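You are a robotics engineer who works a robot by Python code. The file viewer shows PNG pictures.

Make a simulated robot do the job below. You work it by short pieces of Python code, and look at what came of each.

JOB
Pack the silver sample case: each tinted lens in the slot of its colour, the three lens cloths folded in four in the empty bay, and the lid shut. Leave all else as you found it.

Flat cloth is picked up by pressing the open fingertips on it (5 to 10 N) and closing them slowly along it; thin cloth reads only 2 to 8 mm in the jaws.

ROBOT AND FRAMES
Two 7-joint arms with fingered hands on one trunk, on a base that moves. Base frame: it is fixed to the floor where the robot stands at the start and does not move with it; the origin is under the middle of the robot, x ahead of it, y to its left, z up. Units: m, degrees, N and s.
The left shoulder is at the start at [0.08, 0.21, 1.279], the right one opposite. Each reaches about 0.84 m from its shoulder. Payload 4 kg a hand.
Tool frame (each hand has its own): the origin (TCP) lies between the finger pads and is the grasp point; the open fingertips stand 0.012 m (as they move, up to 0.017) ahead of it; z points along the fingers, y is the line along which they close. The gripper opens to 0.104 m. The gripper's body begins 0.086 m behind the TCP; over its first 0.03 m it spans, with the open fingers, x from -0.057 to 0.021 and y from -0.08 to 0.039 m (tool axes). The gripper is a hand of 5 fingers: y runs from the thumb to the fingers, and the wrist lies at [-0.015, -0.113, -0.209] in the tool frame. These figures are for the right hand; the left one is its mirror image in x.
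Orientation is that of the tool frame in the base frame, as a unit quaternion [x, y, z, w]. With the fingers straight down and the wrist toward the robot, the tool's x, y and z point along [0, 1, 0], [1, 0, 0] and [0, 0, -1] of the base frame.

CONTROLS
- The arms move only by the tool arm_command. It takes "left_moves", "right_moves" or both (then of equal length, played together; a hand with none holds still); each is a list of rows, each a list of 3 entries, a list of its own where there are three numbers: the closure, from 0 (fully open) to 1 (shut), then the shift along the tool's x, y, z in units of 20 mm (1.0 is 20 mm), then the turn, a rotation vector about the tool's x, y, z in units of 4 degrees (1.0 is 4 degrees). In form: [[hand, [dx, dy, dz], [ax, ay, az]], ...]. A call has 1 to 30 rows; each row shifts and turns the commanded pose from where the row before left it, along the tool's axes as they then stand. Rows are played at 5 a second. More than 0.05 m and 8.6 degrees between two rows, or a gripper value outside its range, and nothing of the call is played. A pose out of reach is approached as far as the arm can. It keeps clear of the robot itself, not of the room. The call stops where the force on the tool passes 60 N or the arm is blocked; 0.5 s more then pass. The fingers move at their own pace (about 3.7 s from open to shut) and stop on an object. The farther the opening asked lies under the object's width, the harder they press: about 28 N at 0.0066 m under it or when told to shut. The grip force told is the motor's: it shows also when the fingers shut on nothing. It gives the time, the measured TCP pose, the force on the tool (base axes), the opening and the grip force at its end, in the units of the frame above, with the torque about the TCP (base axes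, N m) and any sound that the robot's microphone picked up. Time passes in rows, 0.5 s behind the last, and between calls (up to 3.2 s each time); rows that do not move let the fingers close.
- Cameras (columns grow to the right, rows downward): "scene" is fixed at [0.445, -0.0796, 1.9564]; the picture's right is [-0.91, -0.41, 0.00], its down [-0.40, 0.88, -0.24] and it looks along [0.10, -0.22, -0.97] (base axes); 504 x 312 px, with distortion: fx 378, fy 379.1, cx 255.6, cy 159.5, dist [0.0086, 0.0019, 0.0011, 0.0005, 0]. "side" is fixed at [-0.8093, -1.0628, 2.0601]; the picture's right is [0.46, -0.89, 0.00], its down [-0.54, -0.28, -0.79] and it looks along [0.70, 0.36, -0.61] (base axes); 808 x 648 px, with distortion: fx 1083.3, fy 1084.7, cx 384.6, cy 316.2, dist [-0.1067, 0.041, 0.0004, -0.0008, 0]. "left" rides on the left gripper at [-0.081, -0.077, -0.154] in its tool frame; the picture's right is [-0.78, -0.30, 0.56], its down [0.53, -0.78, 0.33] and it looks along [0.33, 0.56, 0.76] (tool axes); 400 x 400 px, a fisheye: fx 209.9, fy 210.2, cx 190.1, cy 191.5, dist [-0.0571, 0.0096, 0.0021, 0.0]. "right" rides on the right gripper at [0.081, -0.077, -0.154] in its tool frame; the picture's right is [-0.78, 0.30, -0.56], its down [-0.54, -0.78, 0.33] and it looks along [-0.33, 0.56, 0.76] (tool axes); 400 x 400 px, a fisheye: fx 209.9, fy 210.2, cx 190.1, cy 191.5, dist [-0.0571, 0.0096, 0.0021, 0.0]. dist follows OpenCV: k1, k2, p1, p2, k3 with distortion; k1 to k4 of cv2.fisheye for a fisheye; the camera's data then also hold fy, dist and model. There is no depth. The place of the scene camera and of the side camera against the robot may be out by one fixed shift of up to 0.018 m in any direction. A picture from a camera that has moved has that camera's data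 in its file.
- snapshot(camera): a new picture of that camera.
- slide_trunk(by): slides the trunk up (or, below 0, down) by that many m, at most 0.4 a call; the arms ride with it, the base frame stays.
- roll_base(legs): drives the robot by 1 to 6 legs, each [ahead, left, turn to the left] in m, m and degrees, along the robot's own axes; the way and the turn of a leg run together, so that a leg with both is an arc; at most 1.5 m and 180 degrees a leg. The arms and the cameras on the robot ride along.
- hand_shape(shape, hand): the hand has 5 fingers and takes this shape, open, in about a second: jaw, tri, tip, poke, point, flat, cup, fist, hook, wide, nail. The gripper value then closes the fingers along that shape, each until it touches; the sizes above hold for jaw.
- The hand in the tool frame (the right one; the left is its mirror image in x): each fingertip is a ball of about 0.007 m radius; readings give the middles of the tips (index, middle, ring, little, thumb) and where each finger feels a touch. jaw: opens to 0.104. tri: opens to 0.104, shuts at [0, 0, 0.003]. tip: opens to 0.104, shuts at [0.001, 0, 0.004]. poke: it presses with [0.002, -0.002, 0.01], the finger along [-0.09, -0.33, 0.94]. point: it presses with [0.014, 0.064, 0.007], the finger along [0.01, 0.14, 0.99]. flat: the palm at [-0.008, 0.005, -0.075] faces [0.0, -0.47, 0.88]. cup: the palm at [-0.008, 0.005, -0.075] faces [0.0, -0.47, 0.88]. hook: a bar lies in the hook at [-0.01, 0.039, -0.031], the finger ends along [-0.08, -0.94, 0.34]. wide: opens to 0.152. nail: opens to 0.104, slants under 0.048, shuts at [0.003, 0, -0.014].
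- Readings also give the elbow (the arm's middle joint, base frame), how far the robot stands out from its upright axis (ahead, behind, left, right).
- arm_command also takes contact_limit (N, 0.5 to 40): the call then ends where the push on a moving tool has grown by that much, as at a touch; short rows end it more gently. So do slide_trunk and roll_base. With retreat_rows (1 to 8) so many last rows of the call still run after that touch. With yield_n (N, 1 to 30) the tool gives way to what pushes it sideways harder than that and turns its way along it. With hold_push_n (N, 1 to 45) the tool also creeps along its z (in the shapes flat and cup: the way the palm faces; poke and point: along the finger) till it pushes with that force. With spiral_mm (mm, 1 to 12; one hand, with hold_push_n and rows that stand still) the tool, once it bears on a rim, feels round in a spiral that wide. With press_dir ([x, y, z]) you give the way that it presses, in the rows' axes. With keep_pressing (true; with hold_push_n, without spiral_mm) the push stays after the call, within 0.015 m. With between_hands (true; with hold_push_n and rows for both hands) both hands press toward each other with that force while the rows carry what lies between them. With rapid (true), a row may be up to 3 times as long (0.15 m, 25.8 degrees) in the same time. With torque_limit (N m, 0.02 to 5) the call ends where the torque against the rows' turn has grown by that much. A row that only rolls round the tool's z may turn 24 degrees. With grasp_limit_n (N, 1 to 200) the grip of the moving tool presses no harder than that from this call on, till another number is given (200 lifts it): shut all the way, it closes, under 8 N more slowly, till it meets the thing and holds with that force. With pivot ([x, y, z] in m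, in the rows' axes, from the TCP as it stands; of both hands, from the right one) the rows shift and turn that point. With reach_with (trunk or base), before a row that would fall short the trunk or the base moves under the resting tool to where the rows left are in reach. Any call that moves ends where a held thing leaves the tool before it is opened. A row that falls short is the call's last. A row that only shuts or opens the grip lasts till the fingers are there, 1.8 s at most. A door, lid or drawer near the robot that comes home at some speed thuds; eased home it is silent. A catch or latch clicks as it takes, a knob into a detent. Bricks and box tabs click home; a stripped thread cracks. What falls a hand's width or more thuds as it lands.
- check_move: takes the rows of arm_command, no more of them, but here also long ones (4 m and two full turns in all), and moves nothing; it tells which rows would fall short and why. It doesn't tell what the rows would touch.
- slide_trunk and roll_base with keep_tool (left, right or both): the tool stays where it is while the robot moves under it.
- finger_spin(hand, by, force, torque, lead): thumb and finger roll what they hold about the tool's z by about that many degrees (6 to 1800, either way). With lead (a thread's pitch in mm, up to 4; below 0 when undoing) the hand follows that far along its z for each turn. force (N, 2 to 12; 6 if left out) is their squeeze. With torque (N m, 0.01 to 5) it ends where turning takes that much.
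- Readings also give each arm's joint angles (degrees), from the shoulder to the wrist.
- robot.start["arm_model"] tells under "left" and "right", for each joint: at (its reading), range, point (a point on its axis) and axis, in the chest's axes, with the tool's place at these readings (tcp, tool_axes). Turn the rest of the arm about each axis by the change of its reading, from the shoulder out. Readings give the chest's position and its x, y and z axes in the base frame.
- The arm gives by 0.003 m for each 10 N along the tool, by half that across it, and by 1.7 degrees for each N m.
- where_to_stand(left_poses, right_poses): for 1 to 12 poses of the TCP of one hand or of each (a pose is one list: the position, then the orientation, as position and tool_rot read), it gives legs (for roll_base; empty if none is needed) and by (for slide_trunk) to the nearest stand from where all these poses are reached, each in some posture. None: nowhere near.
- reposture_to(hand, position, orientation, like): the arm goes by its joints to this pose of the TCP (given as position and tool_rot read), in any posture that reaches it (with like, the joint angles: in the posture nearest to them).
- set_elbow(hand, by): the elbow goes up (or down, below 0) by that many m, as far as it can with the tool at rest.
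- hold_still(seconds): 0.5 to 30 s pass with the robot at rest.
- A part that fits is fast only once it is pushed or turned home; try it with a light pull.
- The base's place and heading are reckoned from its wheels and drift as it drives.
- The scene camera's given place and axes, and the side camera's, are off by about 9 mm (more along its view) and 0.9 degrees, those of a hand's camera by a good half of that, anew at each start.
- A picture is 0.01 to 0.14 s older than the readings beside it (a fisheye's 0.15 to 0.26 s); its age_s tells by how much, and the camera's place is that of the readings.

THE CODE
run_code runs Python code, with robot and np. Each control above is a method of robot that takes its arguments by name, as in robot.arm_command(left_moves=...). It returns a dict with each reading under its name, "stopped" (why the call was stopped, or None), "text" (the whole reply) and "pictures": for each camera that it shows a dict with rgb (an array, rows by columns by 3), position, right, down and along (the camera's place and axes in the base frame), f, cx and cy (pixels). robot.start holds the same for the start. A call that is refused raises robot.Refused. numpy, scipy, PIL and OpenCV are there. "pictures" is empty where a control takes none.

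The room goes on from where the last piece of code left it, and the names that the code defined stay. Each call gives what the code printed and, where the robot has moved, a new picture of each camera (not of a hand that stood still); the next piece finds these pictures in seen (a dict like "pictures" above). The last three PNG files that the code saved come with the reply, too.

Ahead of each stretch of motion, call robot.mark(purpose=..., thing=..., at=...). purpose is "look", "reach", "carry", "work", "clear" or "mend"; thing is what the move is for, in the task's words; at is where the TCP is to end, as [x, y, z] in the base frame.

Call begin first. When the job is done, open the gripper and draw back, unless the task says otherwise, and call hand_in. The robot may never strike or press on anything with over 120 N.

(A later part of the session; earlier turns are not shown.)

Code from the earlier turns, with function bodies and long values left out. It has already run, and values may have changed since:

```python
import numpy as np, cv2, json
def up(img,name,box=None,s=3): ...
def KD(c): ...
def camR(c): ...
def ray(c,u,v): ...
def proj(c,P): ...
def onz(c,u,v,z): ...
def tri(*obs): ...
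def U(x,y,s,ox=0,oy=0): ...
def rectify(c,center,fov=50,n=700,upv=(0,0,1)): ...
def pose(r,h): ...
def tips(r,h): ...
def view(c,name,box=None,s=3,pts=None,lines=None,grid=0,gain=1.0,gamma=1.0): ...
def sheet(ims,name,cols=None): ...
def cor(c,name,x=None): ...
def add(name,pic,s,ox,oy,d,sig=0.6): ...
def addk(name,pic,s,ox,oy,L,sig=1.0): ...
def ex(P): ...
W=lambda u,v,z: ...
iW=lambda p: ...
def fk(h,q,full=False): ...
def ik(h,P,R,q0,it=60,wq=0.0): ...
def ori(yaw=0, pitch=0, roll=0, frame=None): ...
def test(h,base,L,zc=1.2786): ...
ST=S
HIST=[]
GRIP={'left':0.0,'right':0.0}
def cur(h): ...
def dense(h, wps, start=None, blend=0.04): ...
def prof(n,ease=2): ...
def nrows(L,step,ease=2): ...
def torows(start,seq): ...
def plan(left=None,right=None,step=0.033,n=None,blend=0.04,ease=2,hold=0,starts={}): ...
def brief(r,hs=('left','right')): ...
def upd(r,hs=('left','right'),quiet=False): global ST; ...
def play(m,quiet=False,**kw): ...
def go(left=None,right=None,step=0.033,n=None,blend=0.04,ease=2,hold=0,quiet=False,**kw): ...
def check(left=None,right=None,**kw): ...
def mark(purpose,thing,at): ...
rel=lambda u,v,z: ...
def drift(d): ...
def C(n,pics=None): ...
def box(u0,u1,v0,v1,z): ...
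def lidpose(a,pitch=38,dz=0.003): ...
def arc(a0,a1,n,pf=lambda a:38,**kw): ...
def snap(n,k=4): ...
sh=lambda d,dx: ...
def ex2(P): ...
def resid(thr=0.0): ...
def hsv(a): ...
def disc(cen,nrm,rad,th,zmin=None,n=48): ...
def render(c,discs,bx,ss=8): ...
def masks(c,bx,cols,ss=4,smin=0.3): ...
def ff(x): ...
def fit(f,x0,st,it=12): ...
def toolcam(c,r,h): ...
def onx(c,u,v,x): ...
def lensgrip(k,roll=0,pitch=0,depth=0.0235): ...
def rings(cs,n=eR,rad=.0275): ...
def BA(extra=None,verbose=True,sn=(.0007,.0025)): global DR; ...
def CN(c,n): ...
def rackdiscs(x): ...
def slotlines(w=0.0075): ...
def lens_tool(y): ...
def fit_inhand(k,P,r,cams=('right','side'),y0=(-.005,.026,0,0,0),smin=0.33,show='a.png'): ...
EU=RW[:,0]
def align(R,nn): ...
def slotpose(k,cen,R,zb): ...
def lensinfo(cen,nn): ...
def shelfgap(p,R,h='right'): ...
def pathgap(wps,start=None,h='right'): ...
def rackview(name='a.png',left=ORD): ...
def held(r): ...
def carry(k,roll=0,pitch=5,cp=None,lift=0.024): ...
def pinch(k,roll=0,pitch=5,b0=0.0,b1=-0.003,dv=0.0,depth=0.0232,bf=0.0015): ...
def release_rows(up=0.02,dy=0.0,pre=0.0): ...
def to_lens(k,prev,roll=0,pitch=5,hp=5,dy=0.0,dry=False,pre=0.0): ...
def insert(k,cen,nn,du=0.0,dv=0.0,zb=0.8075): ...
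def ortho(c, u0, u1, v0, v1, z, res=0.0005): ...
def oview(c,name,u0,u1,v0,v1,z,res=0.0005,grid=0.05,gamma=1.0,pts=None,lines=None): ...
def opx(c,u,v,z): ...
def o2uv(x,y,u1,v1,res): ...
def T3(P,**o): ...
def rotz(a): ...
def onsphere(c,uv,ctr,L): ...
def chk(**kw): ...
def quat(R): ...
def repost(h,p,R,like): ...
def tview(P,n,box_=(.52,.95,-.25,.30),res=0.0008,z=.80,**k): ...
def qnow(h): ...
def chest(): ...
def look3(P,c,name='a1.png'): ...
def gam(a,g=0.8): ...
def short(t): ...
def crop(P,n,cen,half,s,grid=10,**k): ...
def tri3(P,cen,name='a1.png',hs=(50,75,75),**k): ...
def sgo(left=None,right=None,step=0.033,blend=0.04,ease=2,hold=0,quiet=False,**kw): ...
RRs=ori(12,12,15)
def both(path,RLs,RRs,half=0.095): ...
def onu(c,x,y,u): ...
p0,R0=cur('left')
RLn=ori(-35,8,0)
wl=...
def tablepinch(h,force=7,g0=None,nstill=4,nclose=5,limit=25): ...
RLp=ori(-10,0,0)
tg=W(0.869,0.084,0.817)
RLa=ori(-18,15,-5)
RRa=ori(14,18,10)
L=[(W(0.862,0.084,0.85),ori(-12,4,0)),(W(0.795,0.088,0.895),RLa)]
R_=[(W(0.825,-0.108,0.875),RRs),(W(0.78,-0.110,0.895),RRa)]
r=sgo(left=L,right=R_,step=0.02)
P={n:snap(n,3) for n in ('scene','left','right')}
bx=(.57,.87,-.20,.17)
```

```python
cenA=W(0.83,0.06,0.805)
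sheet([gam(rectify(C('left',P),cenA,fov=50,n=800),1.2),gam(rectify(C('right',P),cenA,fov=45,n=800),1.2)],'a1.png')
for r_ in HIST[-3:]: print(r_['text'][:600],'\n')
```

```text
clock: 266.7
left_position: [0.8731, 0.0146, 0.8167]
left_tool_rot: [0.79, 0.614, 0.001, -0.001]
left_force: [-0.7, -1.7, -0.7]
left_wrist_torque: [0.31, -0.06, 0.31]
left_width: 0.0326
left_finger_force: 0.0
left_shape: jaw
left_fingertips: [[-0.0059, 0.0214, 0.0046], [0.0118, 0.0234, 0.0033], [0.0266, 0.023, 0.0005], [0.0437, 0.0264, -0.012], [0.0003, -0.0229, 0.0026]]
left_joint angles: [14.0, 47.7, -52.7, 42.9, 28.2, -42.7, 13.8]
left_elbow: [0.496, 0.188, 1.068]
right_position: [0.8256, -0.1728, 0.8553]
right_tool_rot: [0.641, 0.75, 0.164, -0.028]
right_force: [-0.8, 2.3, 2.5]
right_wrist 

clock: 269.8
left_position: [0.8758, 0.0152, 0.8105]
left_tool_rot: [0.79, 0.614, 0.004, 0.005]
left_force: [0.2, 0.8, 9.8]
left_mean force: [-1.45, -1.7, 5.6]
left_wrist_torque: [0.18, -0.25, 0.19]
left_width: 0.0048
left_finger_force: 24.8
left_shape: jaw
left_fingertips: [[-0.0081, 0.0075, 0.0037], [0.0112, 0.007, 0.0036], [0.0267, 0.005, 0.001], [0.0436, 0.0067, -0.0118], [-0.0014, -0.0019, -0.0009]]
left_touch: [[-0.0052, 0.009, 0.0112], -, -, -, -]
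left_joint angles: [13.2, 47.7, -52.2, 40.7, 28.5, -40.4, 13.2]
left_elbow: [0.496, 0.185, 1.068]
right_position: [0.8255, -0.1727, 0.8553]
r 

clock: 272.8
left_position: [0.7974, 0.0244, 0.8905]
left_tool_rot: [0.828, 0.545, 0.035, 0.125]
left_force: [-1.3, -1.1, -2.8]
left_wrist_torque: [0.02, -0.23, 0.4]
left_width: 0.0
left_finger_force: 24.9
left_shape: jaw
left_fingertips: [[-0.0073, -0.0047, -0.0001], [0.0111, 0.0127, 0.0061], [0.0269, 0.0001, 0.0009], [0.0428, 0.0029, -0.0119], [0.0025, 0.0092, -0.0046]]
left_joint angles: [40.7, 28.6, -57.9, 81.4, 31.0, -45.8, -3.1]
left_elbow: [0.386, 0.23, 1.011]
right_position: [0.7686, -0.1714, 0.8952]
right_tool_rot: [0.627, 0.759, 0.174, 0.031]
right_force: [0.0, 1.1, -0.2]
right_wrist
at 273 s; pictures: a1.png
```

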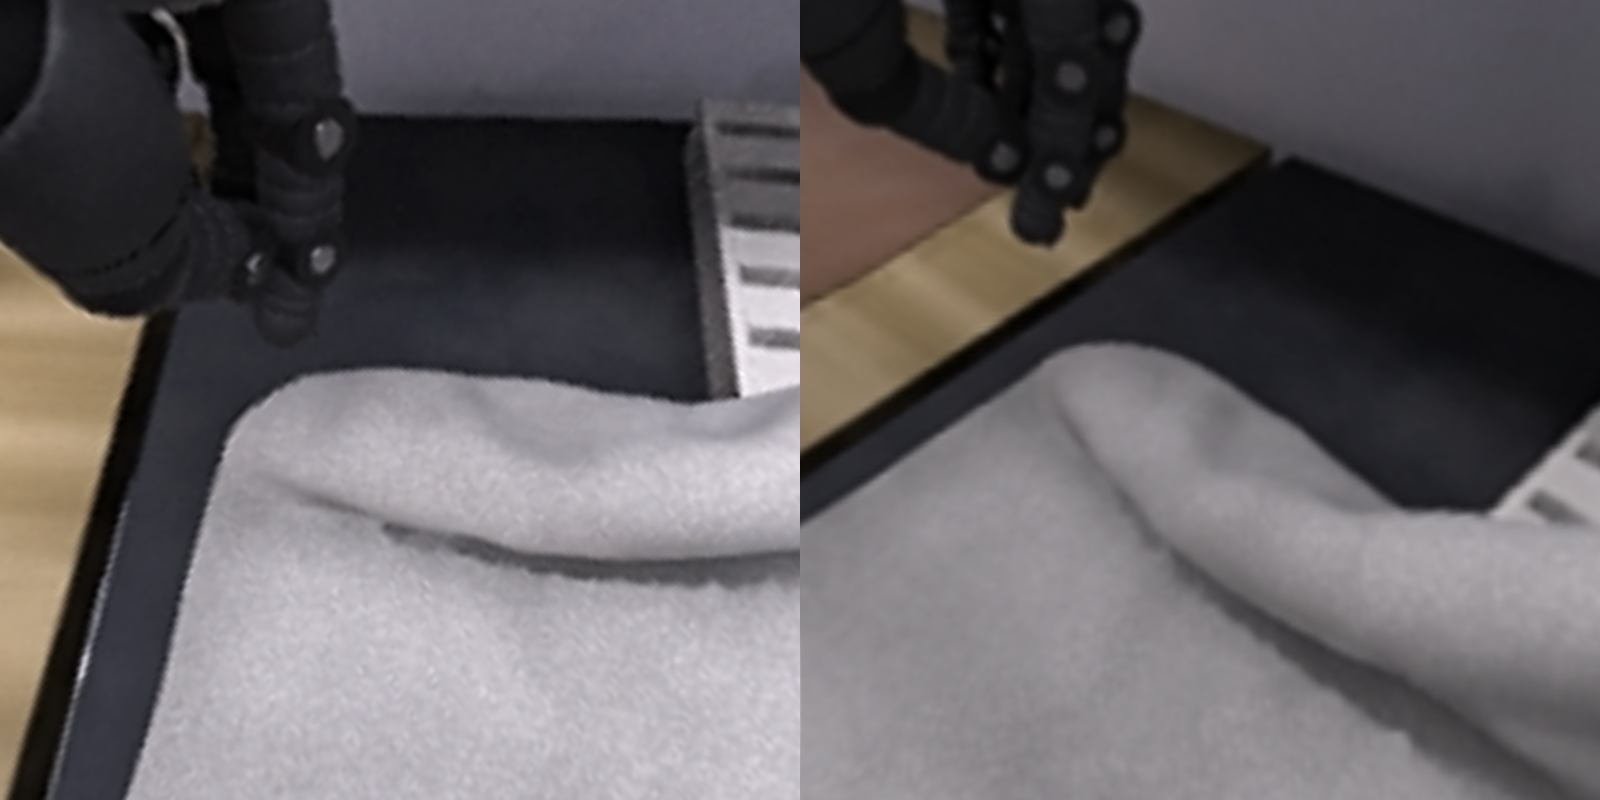

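```python
for r_ in HIST[-22:]:
    print(r_['clock'],'L',r_['left_width'],r_['left_finger_force'],np.round(np.array(r_['left_fingertips'])[[0,1,4]]*1000).astype(int).tolist(),'R',r_['right_width'],np.round(np.array(r_['right_fingertips'])[[0,1,4]]*1000).astype(int).tolist())
```

```text
183.4 L 0.0 25.1 [[-6, 4, 6], [12, 3, 4], [2, 1, 2]] R 0.0456 [[6, 30, 4], [-12, 30, 4], [0, -32, 3]]
187.7 L 0.0 25.0 [[-6, 4, 6], [11, 3, 6], [2, 1, 2]] R 0.0456 [[6, 30, 4], [-12, 30, 4], [0, -32, 3]]
191.2 L 0.0 25.5 [[-6, 4, 6], [11, 3, 6], [2, 1, 2]] R 0.0456 [[6, 30, 4], [-12, 30, 4], [0, -32, 3]]
203.2 L 0.0 25.1 [[-6, 4, 6], [11, 3, 6], [2, 1, 2]] R 0.0456 [[6, 30, 4], [-12, 30, 4], [0, -32, 3]]
205.4 L 0.0 25.0 [[-6, 4, 6], [11, 3, 6], [2, 1, 2]] R 0.0456 [[6, 30, 4], [-12, 30, 4], [0, -32, 3]]
208.3 L 0.0 24.8 [[-6, 4, 6], [12, 4, 5], [3, 2, 1]] R 0.0456 [[6, 30, 4], [-12, 30, 4], [0, -32, 3]]
220.6 L 0.0 25.1 [[-6, 1, 4], [6, 10, 8], [3, 3, 1]] R 0.0456 [[6, 30, 4], [-12, 30, 4], [0, -32, 3]]
222.2 L 0.0 25.1 [[-6, 1, 4], [6, 10, 8], [3, 3, 1]] R 0.0456 [[6, 30, 4], [-12, 30, 4], [0, -32, 3]]
224.2 L 0.0 24.5 [[-6, 1, 4], [6, 10, 8], [3, 3, 1]] R 0.0456 [[6, 30, 4], [-12, 30, 4], [0, -32, 3]]
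227.0 L 0.0 24.8 [[-6, 1, 4], [6, 10, 8], [3, 3, 1]] R 0.0241 [[6, 20, 4], [-10, 20, 4], [0, -21, 2]]
230.9 L 0.0 24.7 [[-6, 1, 4], [6, 10, 8], [3, 3, 1]] R 0.0238 [[6, 20, 4], [-10, 20, 4], [1, -20, 3]]
232.5 L 0.0 25.1 [[-6, 1, 4], [6, 10, 8], [3, 3, 1]] R 0.0 [[6, 2, 4], [-11, 2, 4], [0, -8, 4]]
240.7 L 0.0 25.1 [[-6, 1, 4], [6, 10, 8], [3, 3, 1]] R 0.0 [[6, 2, 4], [-7, 1, 5], [-1, -5, 3]]
244.1 L 0.0 24.7 [[-6, 1, 4], [6, 10, 8], [3, 3, 1]] R 0.0 [[6, 2, 4], [-7, 1, 5], [-1, -5, 3]]
249.5 L 0.0 25.2 [[-7, -1, 3], [6, 11, 8], [5, 4, 0]] R 0.0 [[6, 2, 4], [-7, 1, 5], [-1, -5, 3]]
254.9 L 0.0 24.9 [[-7, -1, 3], [6, 11, 8], [5, 4, 0]] R 0.0 [[7, 2, 3], [-7, 2, 5], [-1, -5, 3]]
258.5 L 0.0 24.2 [[-6, -11, -2], [9, 12, 10], [11, 10, -3]] R 0.0 [[7, 2, 3], [-7, 2, 5], [-1, -5, 3]]
259.7 L 0.0286 0.0 [[-6, 21, 3], [11, 20, 4], [0, -22, 3]] R 0.0 [[7, 2, 3], [-7, 2, 5], [-1, -5, 3]]
264.4 L 0.0405 0.1 [[-6, 28, 4], [11, 27, 4], [0, -28, 4]] R 0.0 [[7, 2, 3], [-7, 2, 5], [-1, -5, 3]]
266.7 L 0.0326 0.0 [[-6, 21, 5], [12, 23, 3], [0, -23, 3]] R 0.0 [[7, 2, 3], [-7, 2, 5], [-1, -5, 3]]
269.8 L 0.0048 24.8 [[-8, 8, 4], [11, 7, 4], [-1, -2, -1]] R 0.0 [[7, 2, 3], [-7, 2, 5], [-1, -5, 3]]
272.8 L 0.0 24.9 [[-7, -5, 0], [11, 13, 6], [2, 9, -5]] R 0.0 [[7, 2, 3], [-7, 2, 5], [-1, -5, 3]]
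at 273 s; pictures: none, as the robot has not moved
```

```python
RLc=ori(-42,-2,0); RRc=ori(45,-2,0)
Dp=np.array([0.663,0.131]); Cp=np.array([0.635,-0.115])
mark('mend','white lens cloth',W(0.66,-0.09,0.84))
r=sgo(left=[(W(0.74,0.11,0.885),ori(-30,8,0),0.7)],right=[(W(0.82,-0.113,0.88),ori(12,10,10)),(W(0.85,-0.115,0.849),ori(12,5,8))],step=0.025,quiet=True)
play({'right_moves':[[0.72,[0,0,0],[0,0,0]]]},quiet=True)
r=sgo(left=[(W(0.683,0.112,0.845),RLc,0.7)],right=[(W(0.852,-0.118,0.885),ori(14,5,8),0.7),(W(0.74,-0.11,0.895),ori(30,2,4),0.7),(W(0.657,-0.096,0.845),RRc,0.7)],step=0.033)
P={n:snap(n,3) for n in ('scene','left','right')}
bx=(.59,.89,-.18,.17)
sheet([tview(P,n,bx,res=0.0006,grid=0.02) for n in ('scene','left','right')],'a1.png')
```

```text
L uvz [0.6823 0.1125 0.844 ] F [-1.1 -1.2 -0.4] w 0.0309 gf 0.0 q [ 57  25 -70  88  41 -66 -32] el [0.32 0.27 1.  ] 
R uvz [ 0.6572 -0.0953  0.8446] F [-0.3  0.4  0.3] w 0.0303 gf 0.1 q [ 10  11 -28  91  21 -69 -28] el [ 0.32 -0.28  0.98] 
 t 278.4 stopped: None {"left joints allow a turn about the tool's z of": [150.0, -140.0], "right joints allow a turn about the tool's z of": [200.0, -160.0]}
at 278 s; pictures: scene, right, left, side, a1.png
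```

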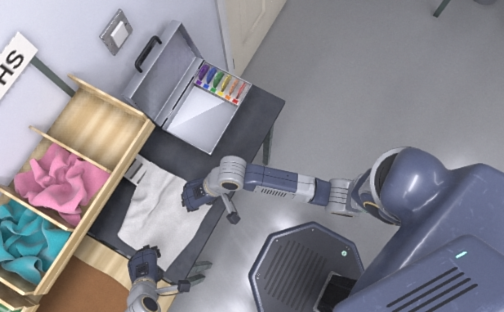

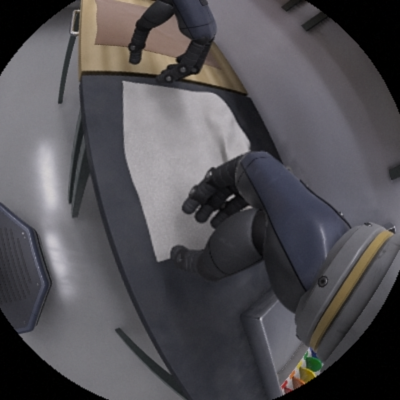

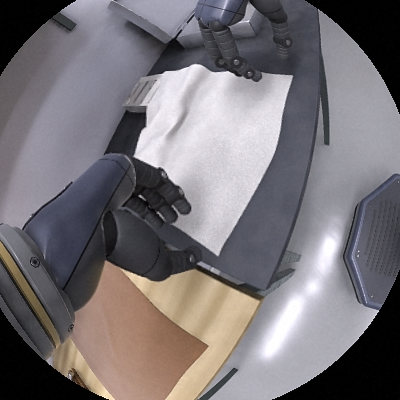

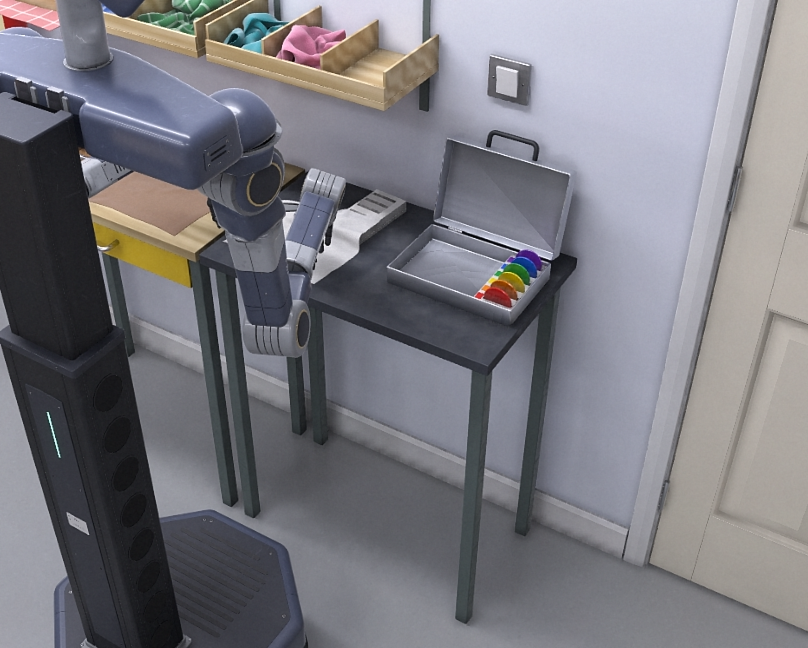

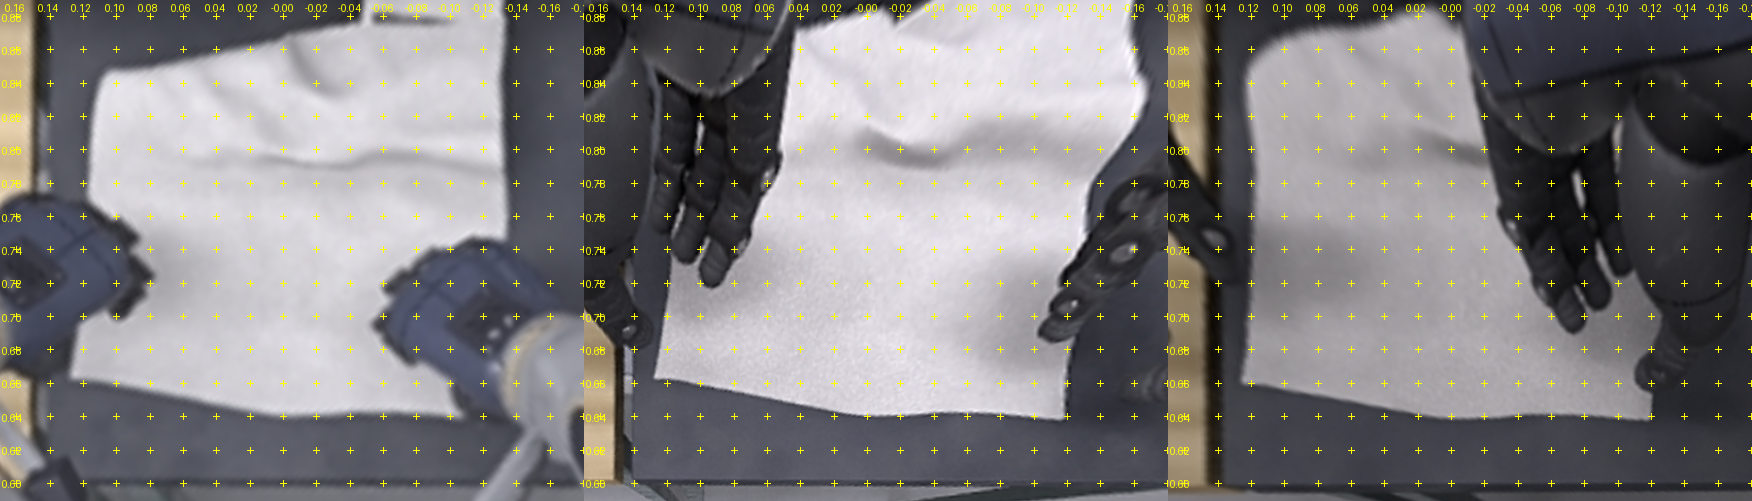

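```python
def tablepinch(hs,force=7,nstill=4,nclose=6,limit=10):
    m={}
    for h in hs:
        g0=GRIP[h]
        m[h+'_moves']=[[g0,[0,0,0],[0,0,0]]]*nstill+[[float(g),[0,0,0],[0,0,0]] for g in np.linspace(g0,1,nclose+1)[1:]]+[[1.0,[0,0,0],[0,0,0]]]
    r=robot.arm_command(**m,hold_push_n=force,grasp_limit_n=limit)
    for h in hs: GRIP[h]=1.0
    return upd(r,hs)
def ftips(h,r=None): return np.round(np.array((r or ST)[h+'_fingertips'])[[0,1,4]]*1000).astype(int).tolist()
RLc=ori(-50,-3,0); RRc=ori(42,-3,0)
tl=W(0.6835,0.100,0.8155); tr=W(0.664,-0.098,0.8155)
mark('reach','white lens cloth corners',tr)
r=sgo(left=[(tl,RLc,0.7)],right=[(tr,RRc,0.7)],step=0.018,quiet=True)
r=tablepinch(('left','right'))
print(ftips('left'),ftips('right'))
P={n:snap(n,3) for n in ('left','right')}
sheet([crop(P,'left',cur('left')[0],55,4),crop(P,'right',cur('left')[0],35,6.3),crop(P,'right',cur('right')[0],55,4),crop(P,'left',cur('right')[0],35,6.3)],'a1.png')
```

```text
L uvz [0.6843 0.0984 0.8121] F [-1.3 -1.7 -0.5] w 0.0129 gf 9.9 q [ 52  27 -70  80  47 -63 -41] el [0.34 0.27 1.01] 
R uvz [ 0.6649 -0.0979  0.811 ] F [1.4 1.5 2. ] w 0.0146 gf 10.0 q [  9  11 -28  85  20 -64 -26] el [ 0.32 -0.28  0.98] 
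 t 282.1 stopped: stopped in row 8 (left hand): the held thing left the tool; the commanded pose is now the measured one {'left_mean force': [-1.41, -3.62, 5.45], 'right_mean force': [1.98, 2.62, 4.91], "left joints allow a turn about the tool's z of": [140.0, -200.0], "right joints allow a turn about the tool's z of": [180.0, -140.0], 'stopped in row 8 (left hand)': 'the held thing left the tool; the commanded pose is now the measured one'}
[[-7, 13, 2], [12, 13, 3], [-1, -5, 1]] [[6, 10, 2], [-11, 12, 2], [1, -2, -1]]
at 282 s; pictures: scene, right, left, side, a1.png
```

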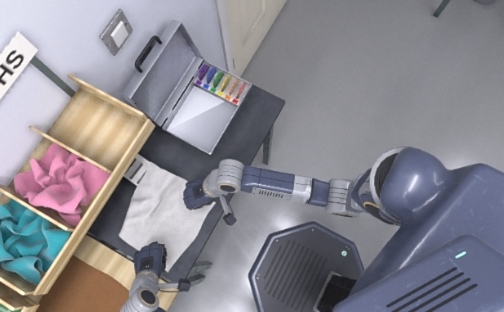

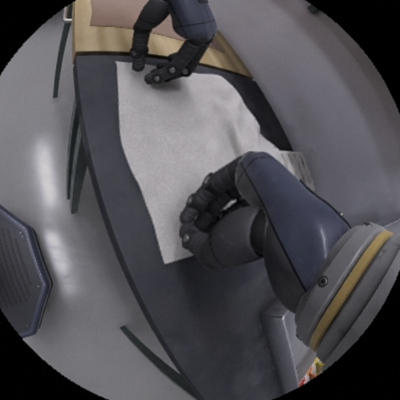

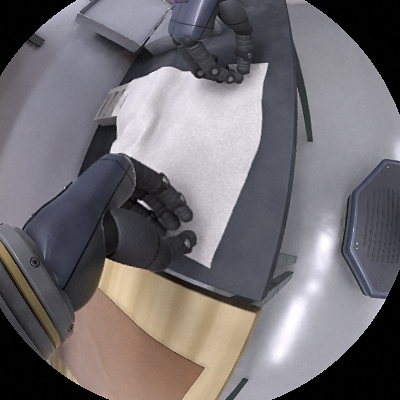

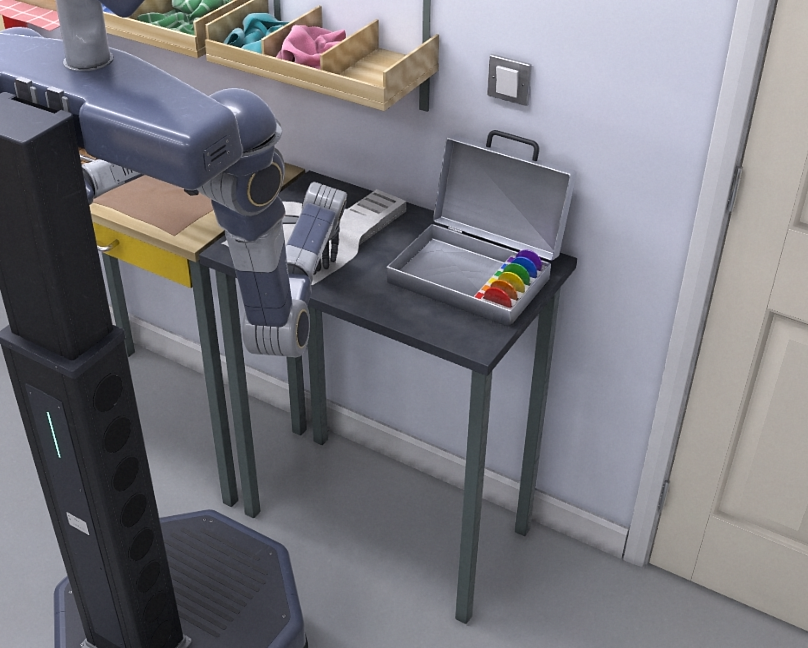

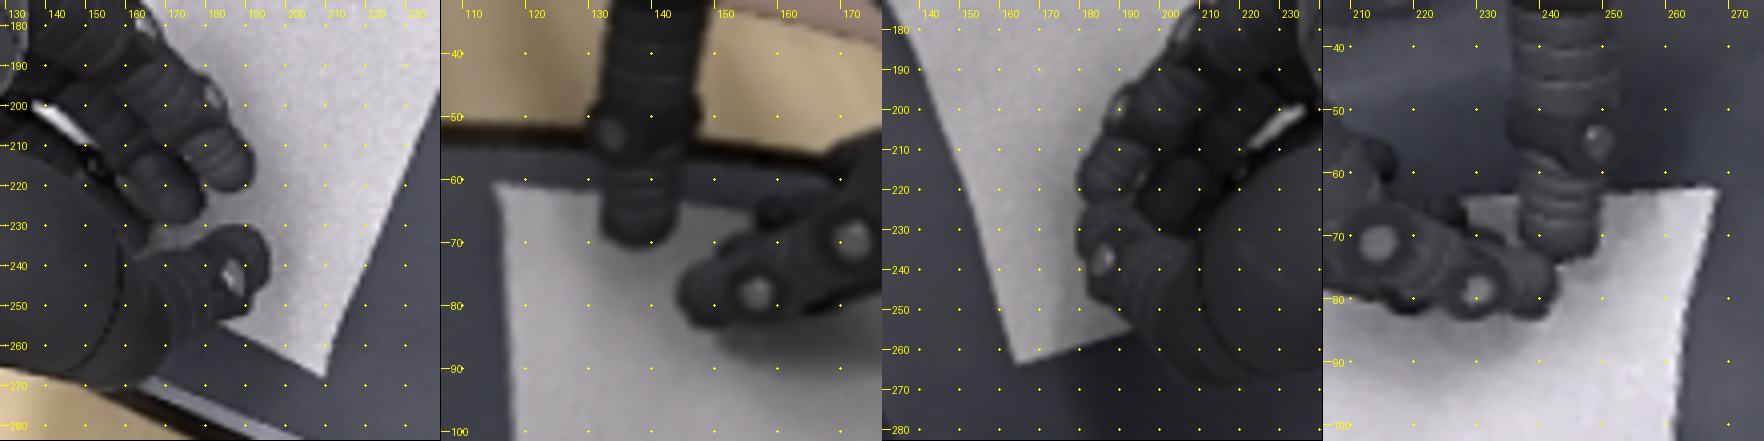

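```python
print(r['text'])
P={n:snap(n,3) for n in ('scene','left','right')}
sheet([tview(P,n,bx,res=0.0006,grid=0.02) for n in ('scene','left','right')],'a1.png')
```

```text
clock: 282.1
left_position: [0.6899, 0.044, 0.8121]
left_tool_rot: [0.952, 0.304, -0.01, -0.019]
left_force: [-1.4, -1.6, -0.5]
left_mean force: [-1.41, -3.62, 5.45]
left_wrist_torque: [0.21, -0.19, 0.22]
left_width: 0.0129
left_finger_force: 9.9
left_shape: jaw
left_fingertips: [[-0.0068, 0.0129, 0.0021], [0.0118, 0.0127, 0.0029], [0.0266, 0.0119, -0.0004], [0.0421, 0.0125, -0.0116], [-0.0012, -0.0049, 0.0007]]
left_joint angles: [52.5, 26.8, -69.5, 80.1, 47.0, -62.6, -40.7]
left_elbow: [0.36, 0.245, 1.008]
right_position: [0.6551, -0.1501, 0.811]
right_tool_rot: [0.442, 0.897, -0.022, -0.012]
right_force: [1.5, 1.4, 2.0]
right_mean force: [1.98, 2.62, 4.91]
right_wrist_torque: [-0.27, 0.17, -0.09]
right_width: 0.0146
right_finger_force: 10.0
right_shape: jaw
right_fingertips: [[0.0056, 0.0096, 0.0015], [-0.0111, 0.0125, 0.0018], [-0.0278, 0.0103, -0.0003], [-0.0415, 0.0132, -0.0124], [0.0013, -0.002, -0.0012]]
right_joint angles: [9.1, 11.0, -27.8, 85.1, 19.5, -63.5, -26.0]
right_elbow: [0.293, -0.301, 0.981]
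left joints allow a turn about the tool's z of: [140.0, -200.0]
right joints allow a turn about the tool's z of: [180.0, -140.0]
trunk travel left (down, up): [-0.654, 0.186]
robot x, y, heading: [0.1973, -0.0661, -4.3]
stands out: [0.56, 0.27, 0.39, 0.28]
chest position: [0.1949, -0.0664, 1.2788]
chest axes: [[0.9972, -0.0752, -0.0021], [0.0752, 0.9972, -0.0005], [0.0021, 0.0004, 1.0]]
stopped in row 8 (left hand): the held thing left the tool; the commanded pose is now the measured one
at 282 s; pictures: a1.png
```

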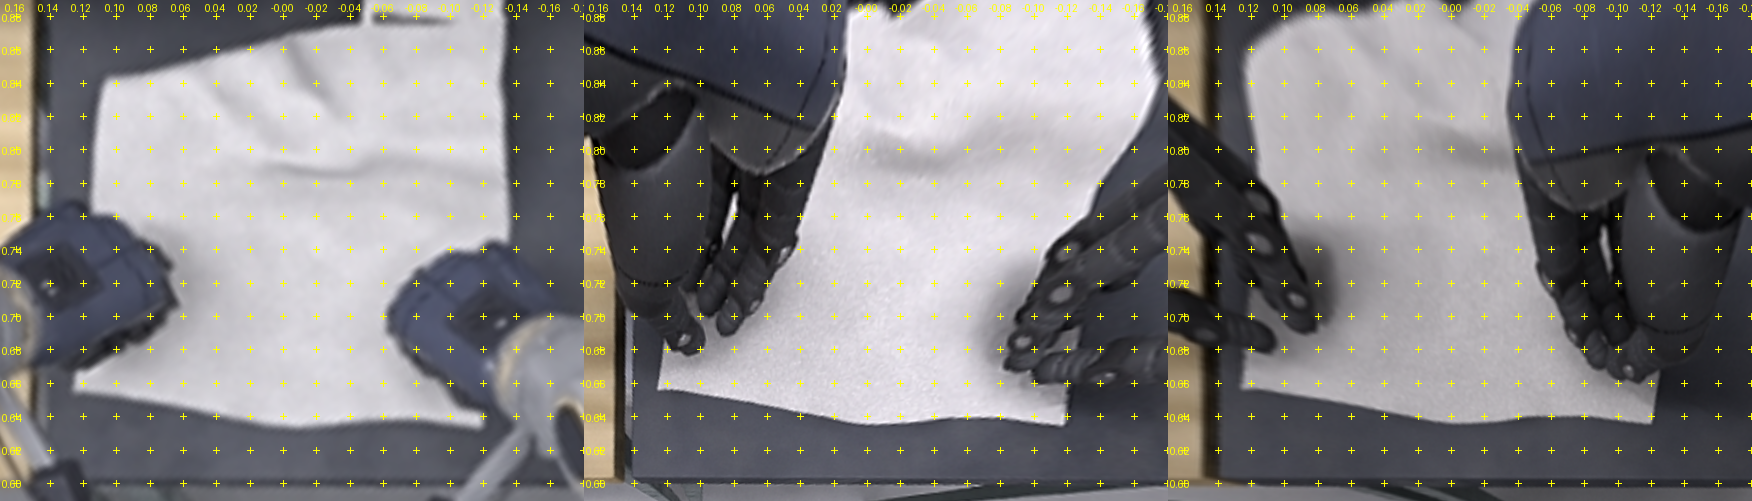

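```python
pl,Rl=cur('left'); pr,Rr=cur('right')
n=8
sl=[(pl,Rl,0.85)]*3+[(pl-EU*0.080*t,Rl,0.85) for t in prof(n,2)]
sr=[(pr,Rr,0.85)]*3+[(pr-EU*0.066*t,Rr,0.85) for t in prof(n,2)]
mark('mend','white lens cloth',sr[-1][0])
r=play({'left_moves':torows((pl,Rl),sl),'right_moves':torows((pr,Rr),sr)},hold_push_n=5)
P={n:snap(n,3) for n in ('scene','left','right')}
bx=(.54,.86,-.18,.17)
sheet([tview(P,n,bx,res=0.0006,grid=0.02) for n in ('scene','left','right')],'a1.png')
```

```text
L uvz [0.6053 0.0979 0.8127] F [-0.7 -2.1  4.3] w 0.016 gf 0.0 q [ 85  -3 -77  96  28 -78 -61] el [0.26 0.14 0.98] 
R uvz [ 0.5983 -0.0978  0.8124] F [ 0.5 -0.2 -0.1] w 0.016 gf 0.1 q [ 10  -2 -27  97  14 -64 -28] el [ 0.25 -0.27  0.98] 
 t 285.1 stopped: None {"left joints allow a turn about the tool's z of": [170.0, -80.0], "right joints allow a turn about the tool's z of": [120.0, -180.0]}
at 286 s; pictures: scene, right, left, side, a1.png
```

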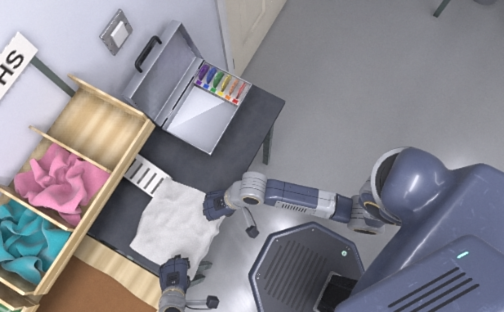

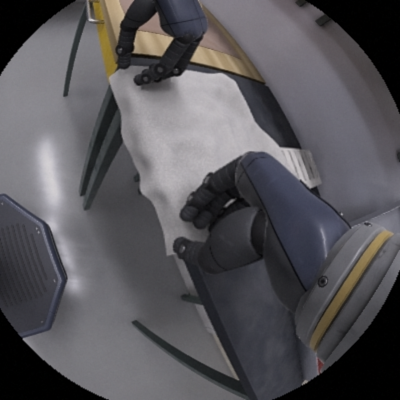

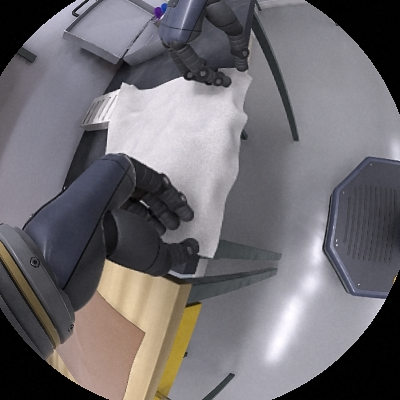

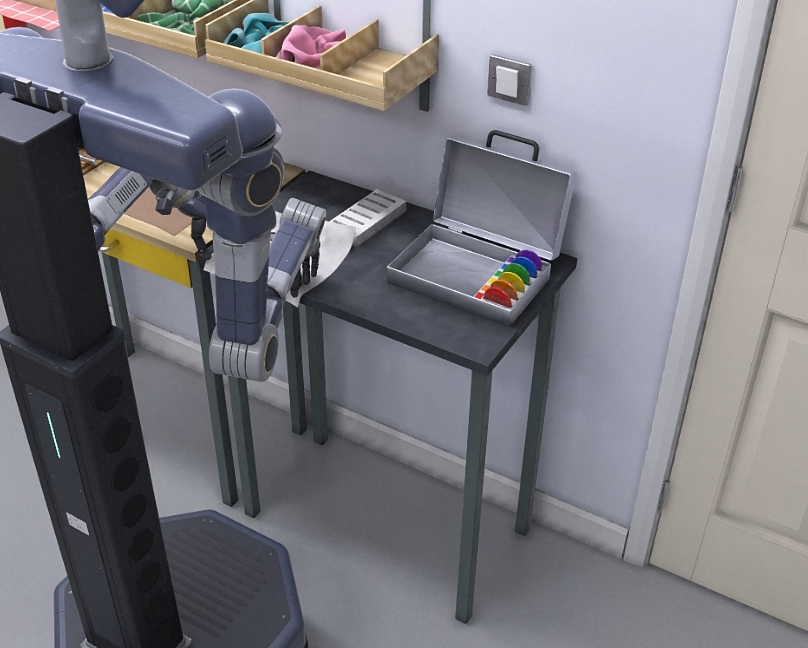

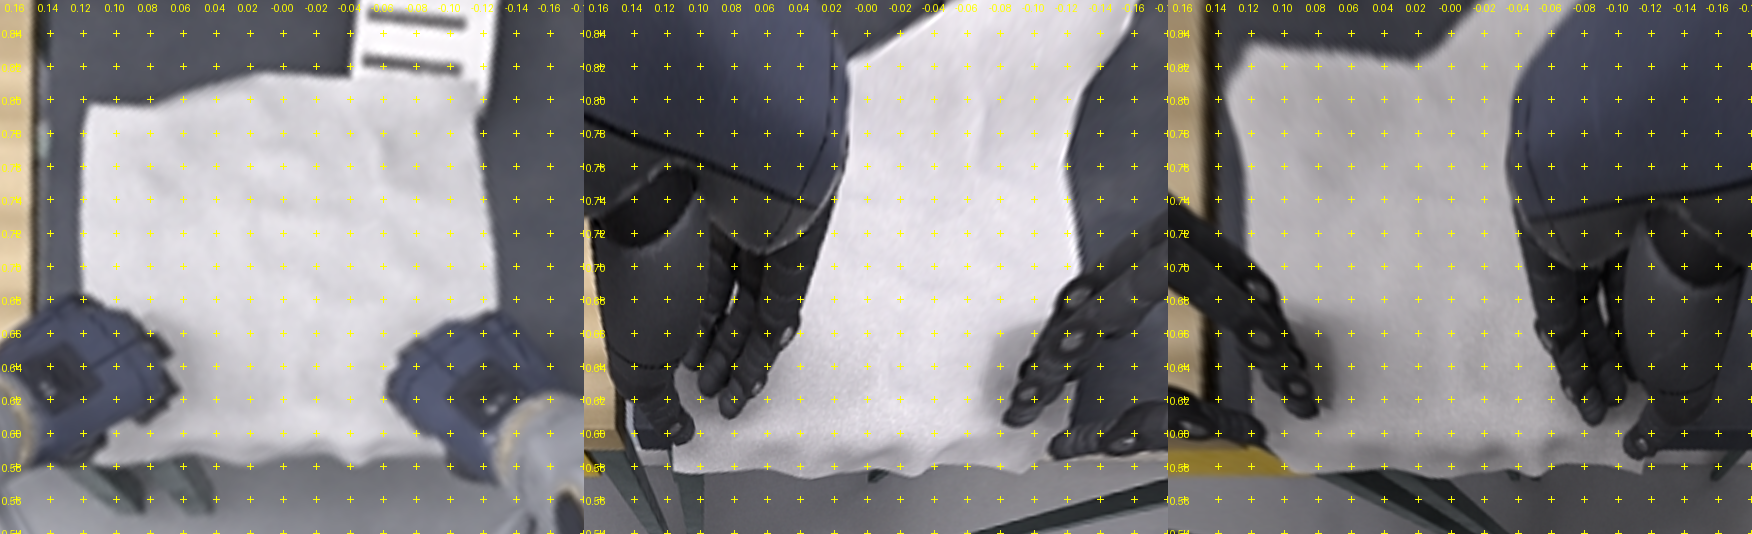

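```python
P['side']=snap('side',3)
cD=W(0.585,0.118,0.79); cC=W(0.582,-0.12,0.785)
ims=[crop(P,'left',cD,35,6,grid=10),crop(P,'right',cD,25,8.4,grid=10),crop(P,'side',cD,25,8.4,grid=10),crop(P,'right',cC,35,6,grid=10),crop(P,'left',cC,25,8.4,grid=10),crop(P,'side',cC,25,8.4,grid=10)]
sheet(ims,'a1.png',cols=3)
```

```text
at 286 s; pictures: a1.png
```

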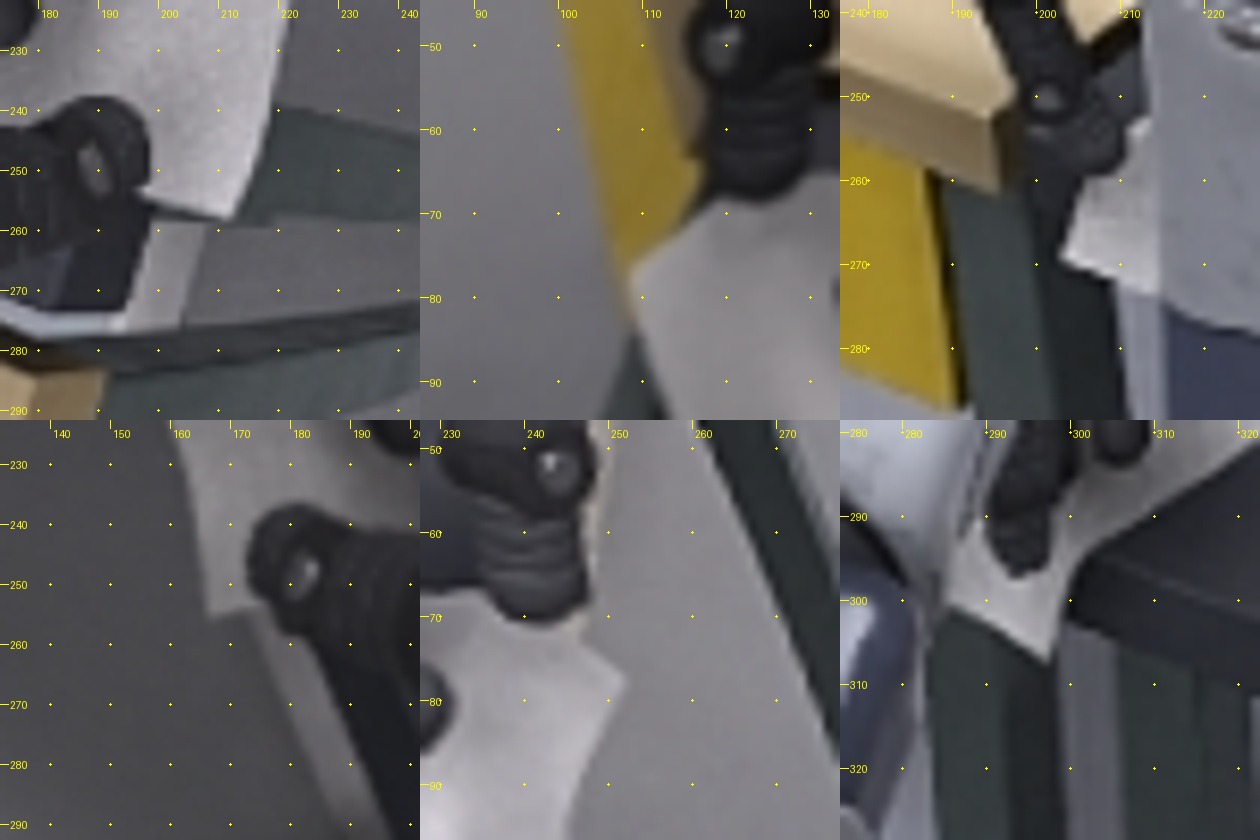

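```python
print('D',T3(P,left=(212.5,258),right=(108.3,76.5)),T3(P,left=(212.5,258),right=(108.3,76.5),side=(202.7,269.3)))
print('C',T3(P,right=(166.3,255.5),left=(252.3,77.5)),T3(P,right=(166.3,255.5),left=(252.3,77.5),side=(297.3,307.3)))
print('table edge',[iW(onz(C('side',P),x,y,0.798)) for x,y in [(303,294),(320,301)]],[iW(onz(C('left',P),x,y,0.798)) for x,y in [(187,272),(190,262)]])
for pit,yw in [(80,20),(80,45),(70,45),(80,60),(90,45)]:
    Rl_=ori(-yw,pit,0); Rr_=ori(yw,pit,0)
    wl=[(W(0.575,0.11,0.835),ori(-48,15,0)),(W(0.545,0.125,0.805),Rl_),(W(0.587,0.1,0.80),Rl_)]
    wr=[(W(0.57,-0.11,0.835),ori(44,15,0)),(W(0.545,-0.125,0.805),Rr_),(W(0.587,-0.1,0.80),Rr_)]
    print(pit,yw,chk(left=wl,right=wr)[:330])
```

```text
D (array([0.5872, 0.1186, 0.7785]), array([0.0003, 0.0003])) (array([0.587 , 0.1195, 0.7772]), array([0.0013, 0.0005, 0.0017]))
C (array([ 0.5861, -0.1176,  0.7775]), array([0., 0.])) (array([ 0.5853, -0.1171,  0.7773]), array([0.0009, 0.0009, 0.0018]))
table edge [array([ 0.6018, -0.1186,  0.798 ]), array([ 0.6007, -0.1592,  0.798 ])] [array([0.5998, 0.1372, 0.798 ]), array([0.5996, 0.1269, 0.798 ])]
80 20 16 rows: every row is in reach
80 45 15 rows: every row is in reach
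70 45 14 rows: every row is in reach
80 60 15 rows: left hand would fall short: row 13, 15 (row 13: joint 6 at its end (1 is at the shoulder); short by 0.006 m and 1.0 degrees; the last pose is in reach with the trunk moved by -0.1 m; with reach_with the robot looks for a place from which the rows are in reach)
90 45 16 rows: left hand would fall short: row 14, 15, 16 (row 14: joint 6 at its end (1 is at the shoulder); short by 0.013 m and 3.0 degrees; the last pose is in reach with the trunk moved by -0.1 m; with reach_with the robot looks for a place from which the rows are in reach)
right hand would fall short: row 14, 15 (row 14: joint 6
at 286 s; pictures: scene, side
```

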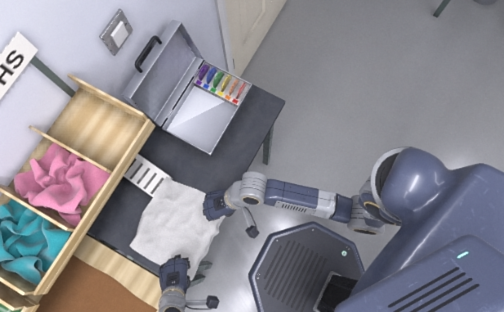

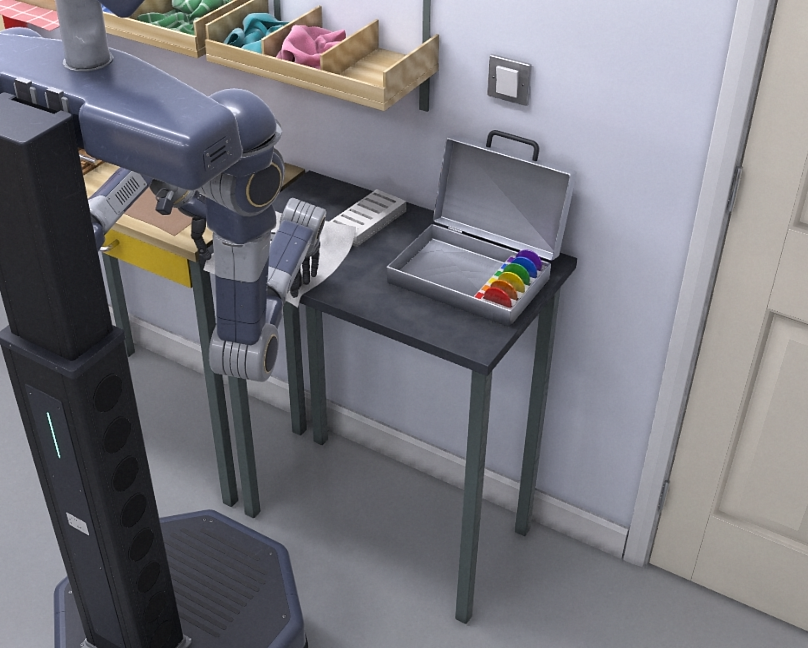

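```python
Rl_=ori(-40,72,0); Rr_=ori(40,72,0); g=0.57
wl=[(W(0.595,0.10,0.83),ori(-48,5,0),0.8),(W(0.555,0.125,0.815),ori(-43,48,0),g),(W(0.56,0.125,0.789),Rl_,g),(W(0.5945,0.107,0.789),Rl_,g)]
wr=[(W(0.59,-0.10,0.83),ori(42,5,0),0.8),(W(0.555,-0.125,0.815),ori(41,48,0),g),(W(0.56,-0.125,0.789),Rr_,g),(W(0.5945,-0.106,0.789),Rr_,g)]
mark('reach','white lens cloth corners',wr[-1][0])
r=sgo(left=wl,right=wr,step=0.028,blend=0.015)
print(np.round([iW(t) for t in tips(r,'left')],4),np.round([iW(t) for t in tips(r,'right')],4))
P={n:snap(n,3) for n in ('left','right')}
sheet([crop(P,'left',cur('left')[0],60,4),crop(P,'right',cur('left')[0],40,6),crop(P,'right',cur('right')[0],60,4),crop(P,'left',cur('right')[0],40,6)],'a1.png')
```

```text
L uvz [0.5934 0.108  0.7868] F [-2.  -3.  -0.9] w 0.0439 gf 0.0 q [  73    3  -42   33  118  -96 -146] el [0.26 0.17 0.98] 
R uvz [ 0.5947 -0.1061  0.788 ] F [-1.5  1.1  2. ] w 0.0435 gf 0.0 q [  22   -4  -15   38  136  -84 -156] el [ 0.24 -0.25  0.98] 
 t 289.7 stopped: None {"left joints allow a turn about the tool's z of": [30.0, -300.0], "right joints allow a turn about the tool's z of": [60.0, -30.0]}
[[0.5993 0.0949 0.8127]
 [0.6099 0.1081 0.8131]
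 [0.6188 0.1223 0.8147]
 [0.6197 0.142  0.8207]
 [0.5885 0.1125 0.7578]] [[ 0.6012 -0.0925  0.8153]
 [ 0.6114 -0.1064  0.8158]
 [ 0.6197 -0.1217  0.8172]
 [ 0.6211 -0.1397  0.8225]
 [ 0.5896 -0.1102  0.7591]]
at 290 s; pictures: scene, right, left, side, a1.png
```

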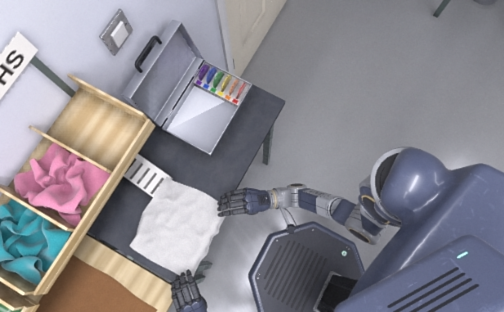

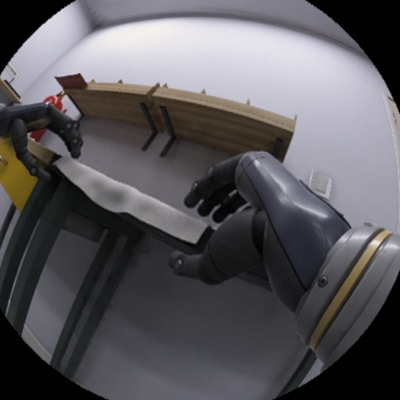

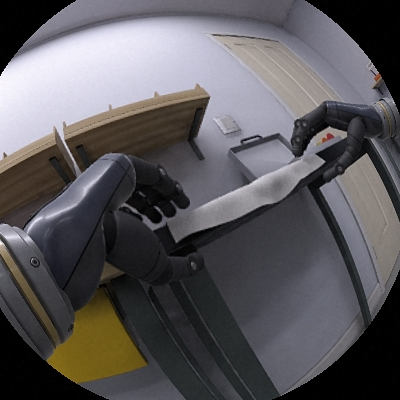

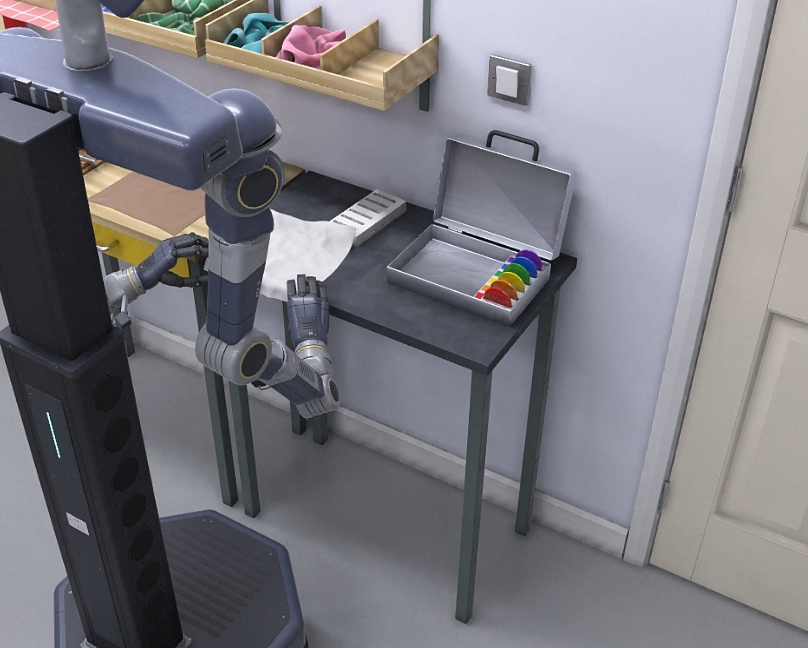

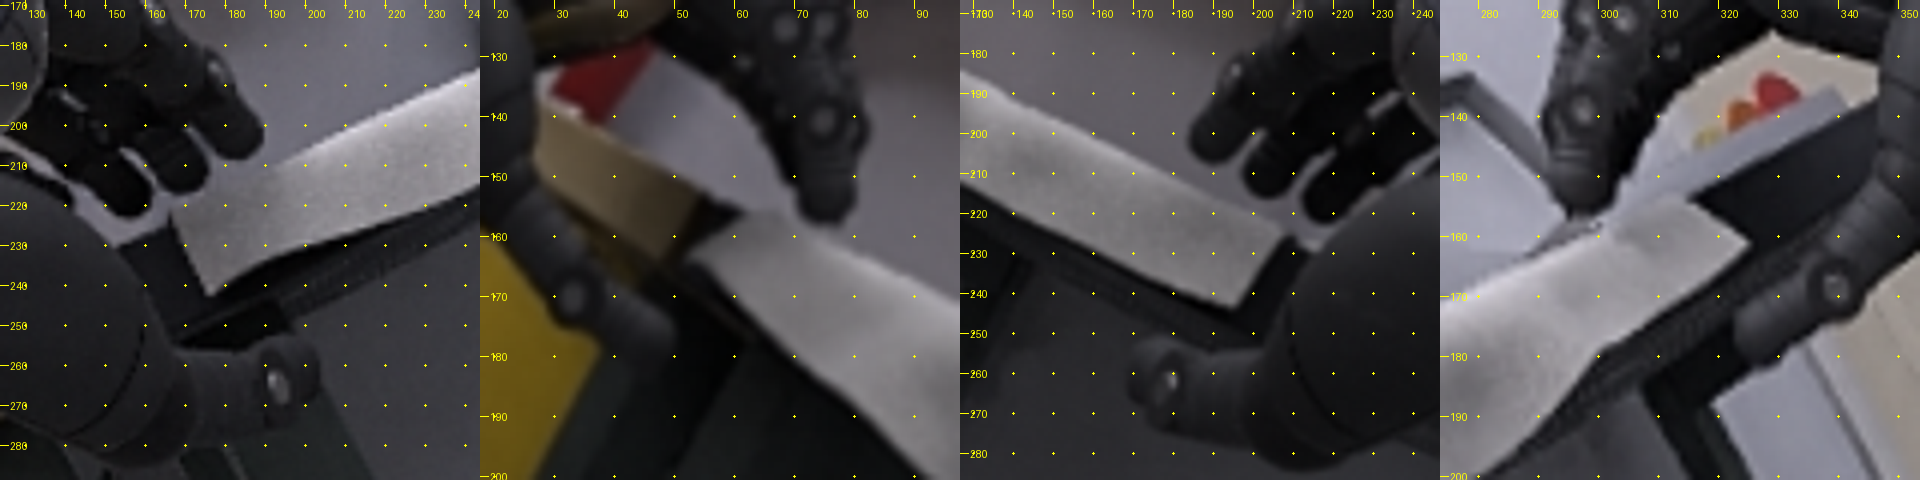

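```python
D_,e1=T3(P,left=(176,242.5),right=(52,163.5)); C_,e2=T3(P,right=(195.5,244),left=(325,161)); print(D_,e1,C_,e2)
pl,Rl=cur('left'); pr,Rr=cur('right')
tl=W(0.590,D_[1]-0.0145,0.806); tr=W(0.590,C_[1]+0.0145,0.806)
n=7; gs=np.linspace(0.57,1,n+1)[1:]
ts=np.array([.25,.5,.7,.85,.95,1,1])
sl=[(pl+(tl-pl)*t,Rl,g) for t,g in zip(ts,gs)]+[(tl,Rl,1.0)]*2
sr=[(pr+(tr-pr)*t,Rr,g) for t,g in zip(ts,gs)]+[(tr,Rr,1.0)]*2
if max(e1.max(),e2.max())<0.003 and max(D_[0],C_[0])<0.587:
    r=play({'left_moves':torows((pl,Rl),sl),'right_moves':torows((pr,Rr),sr)},grasp_limit_n=12)
    print(ftips('left'),ftips('right'))
    P={n:snap(n,3) for n in ('left','right')}
    sheet([crop(P,'left',cur('left')[0],60,4),crop(P,'right',cur('left')[0],40,6),crop(P,'right',cur('right')[0],60,4),crop(P,'left',cur('right')[0],40,6)],'a1.png')
```

```text
[0.593  0.1203 0.7789] [0.0001 0.0001] [ 0.5882 -0.1211  0.7786] [0.0011 0.0011]
at 290 s; pictures: none, as the robot has not moved
```

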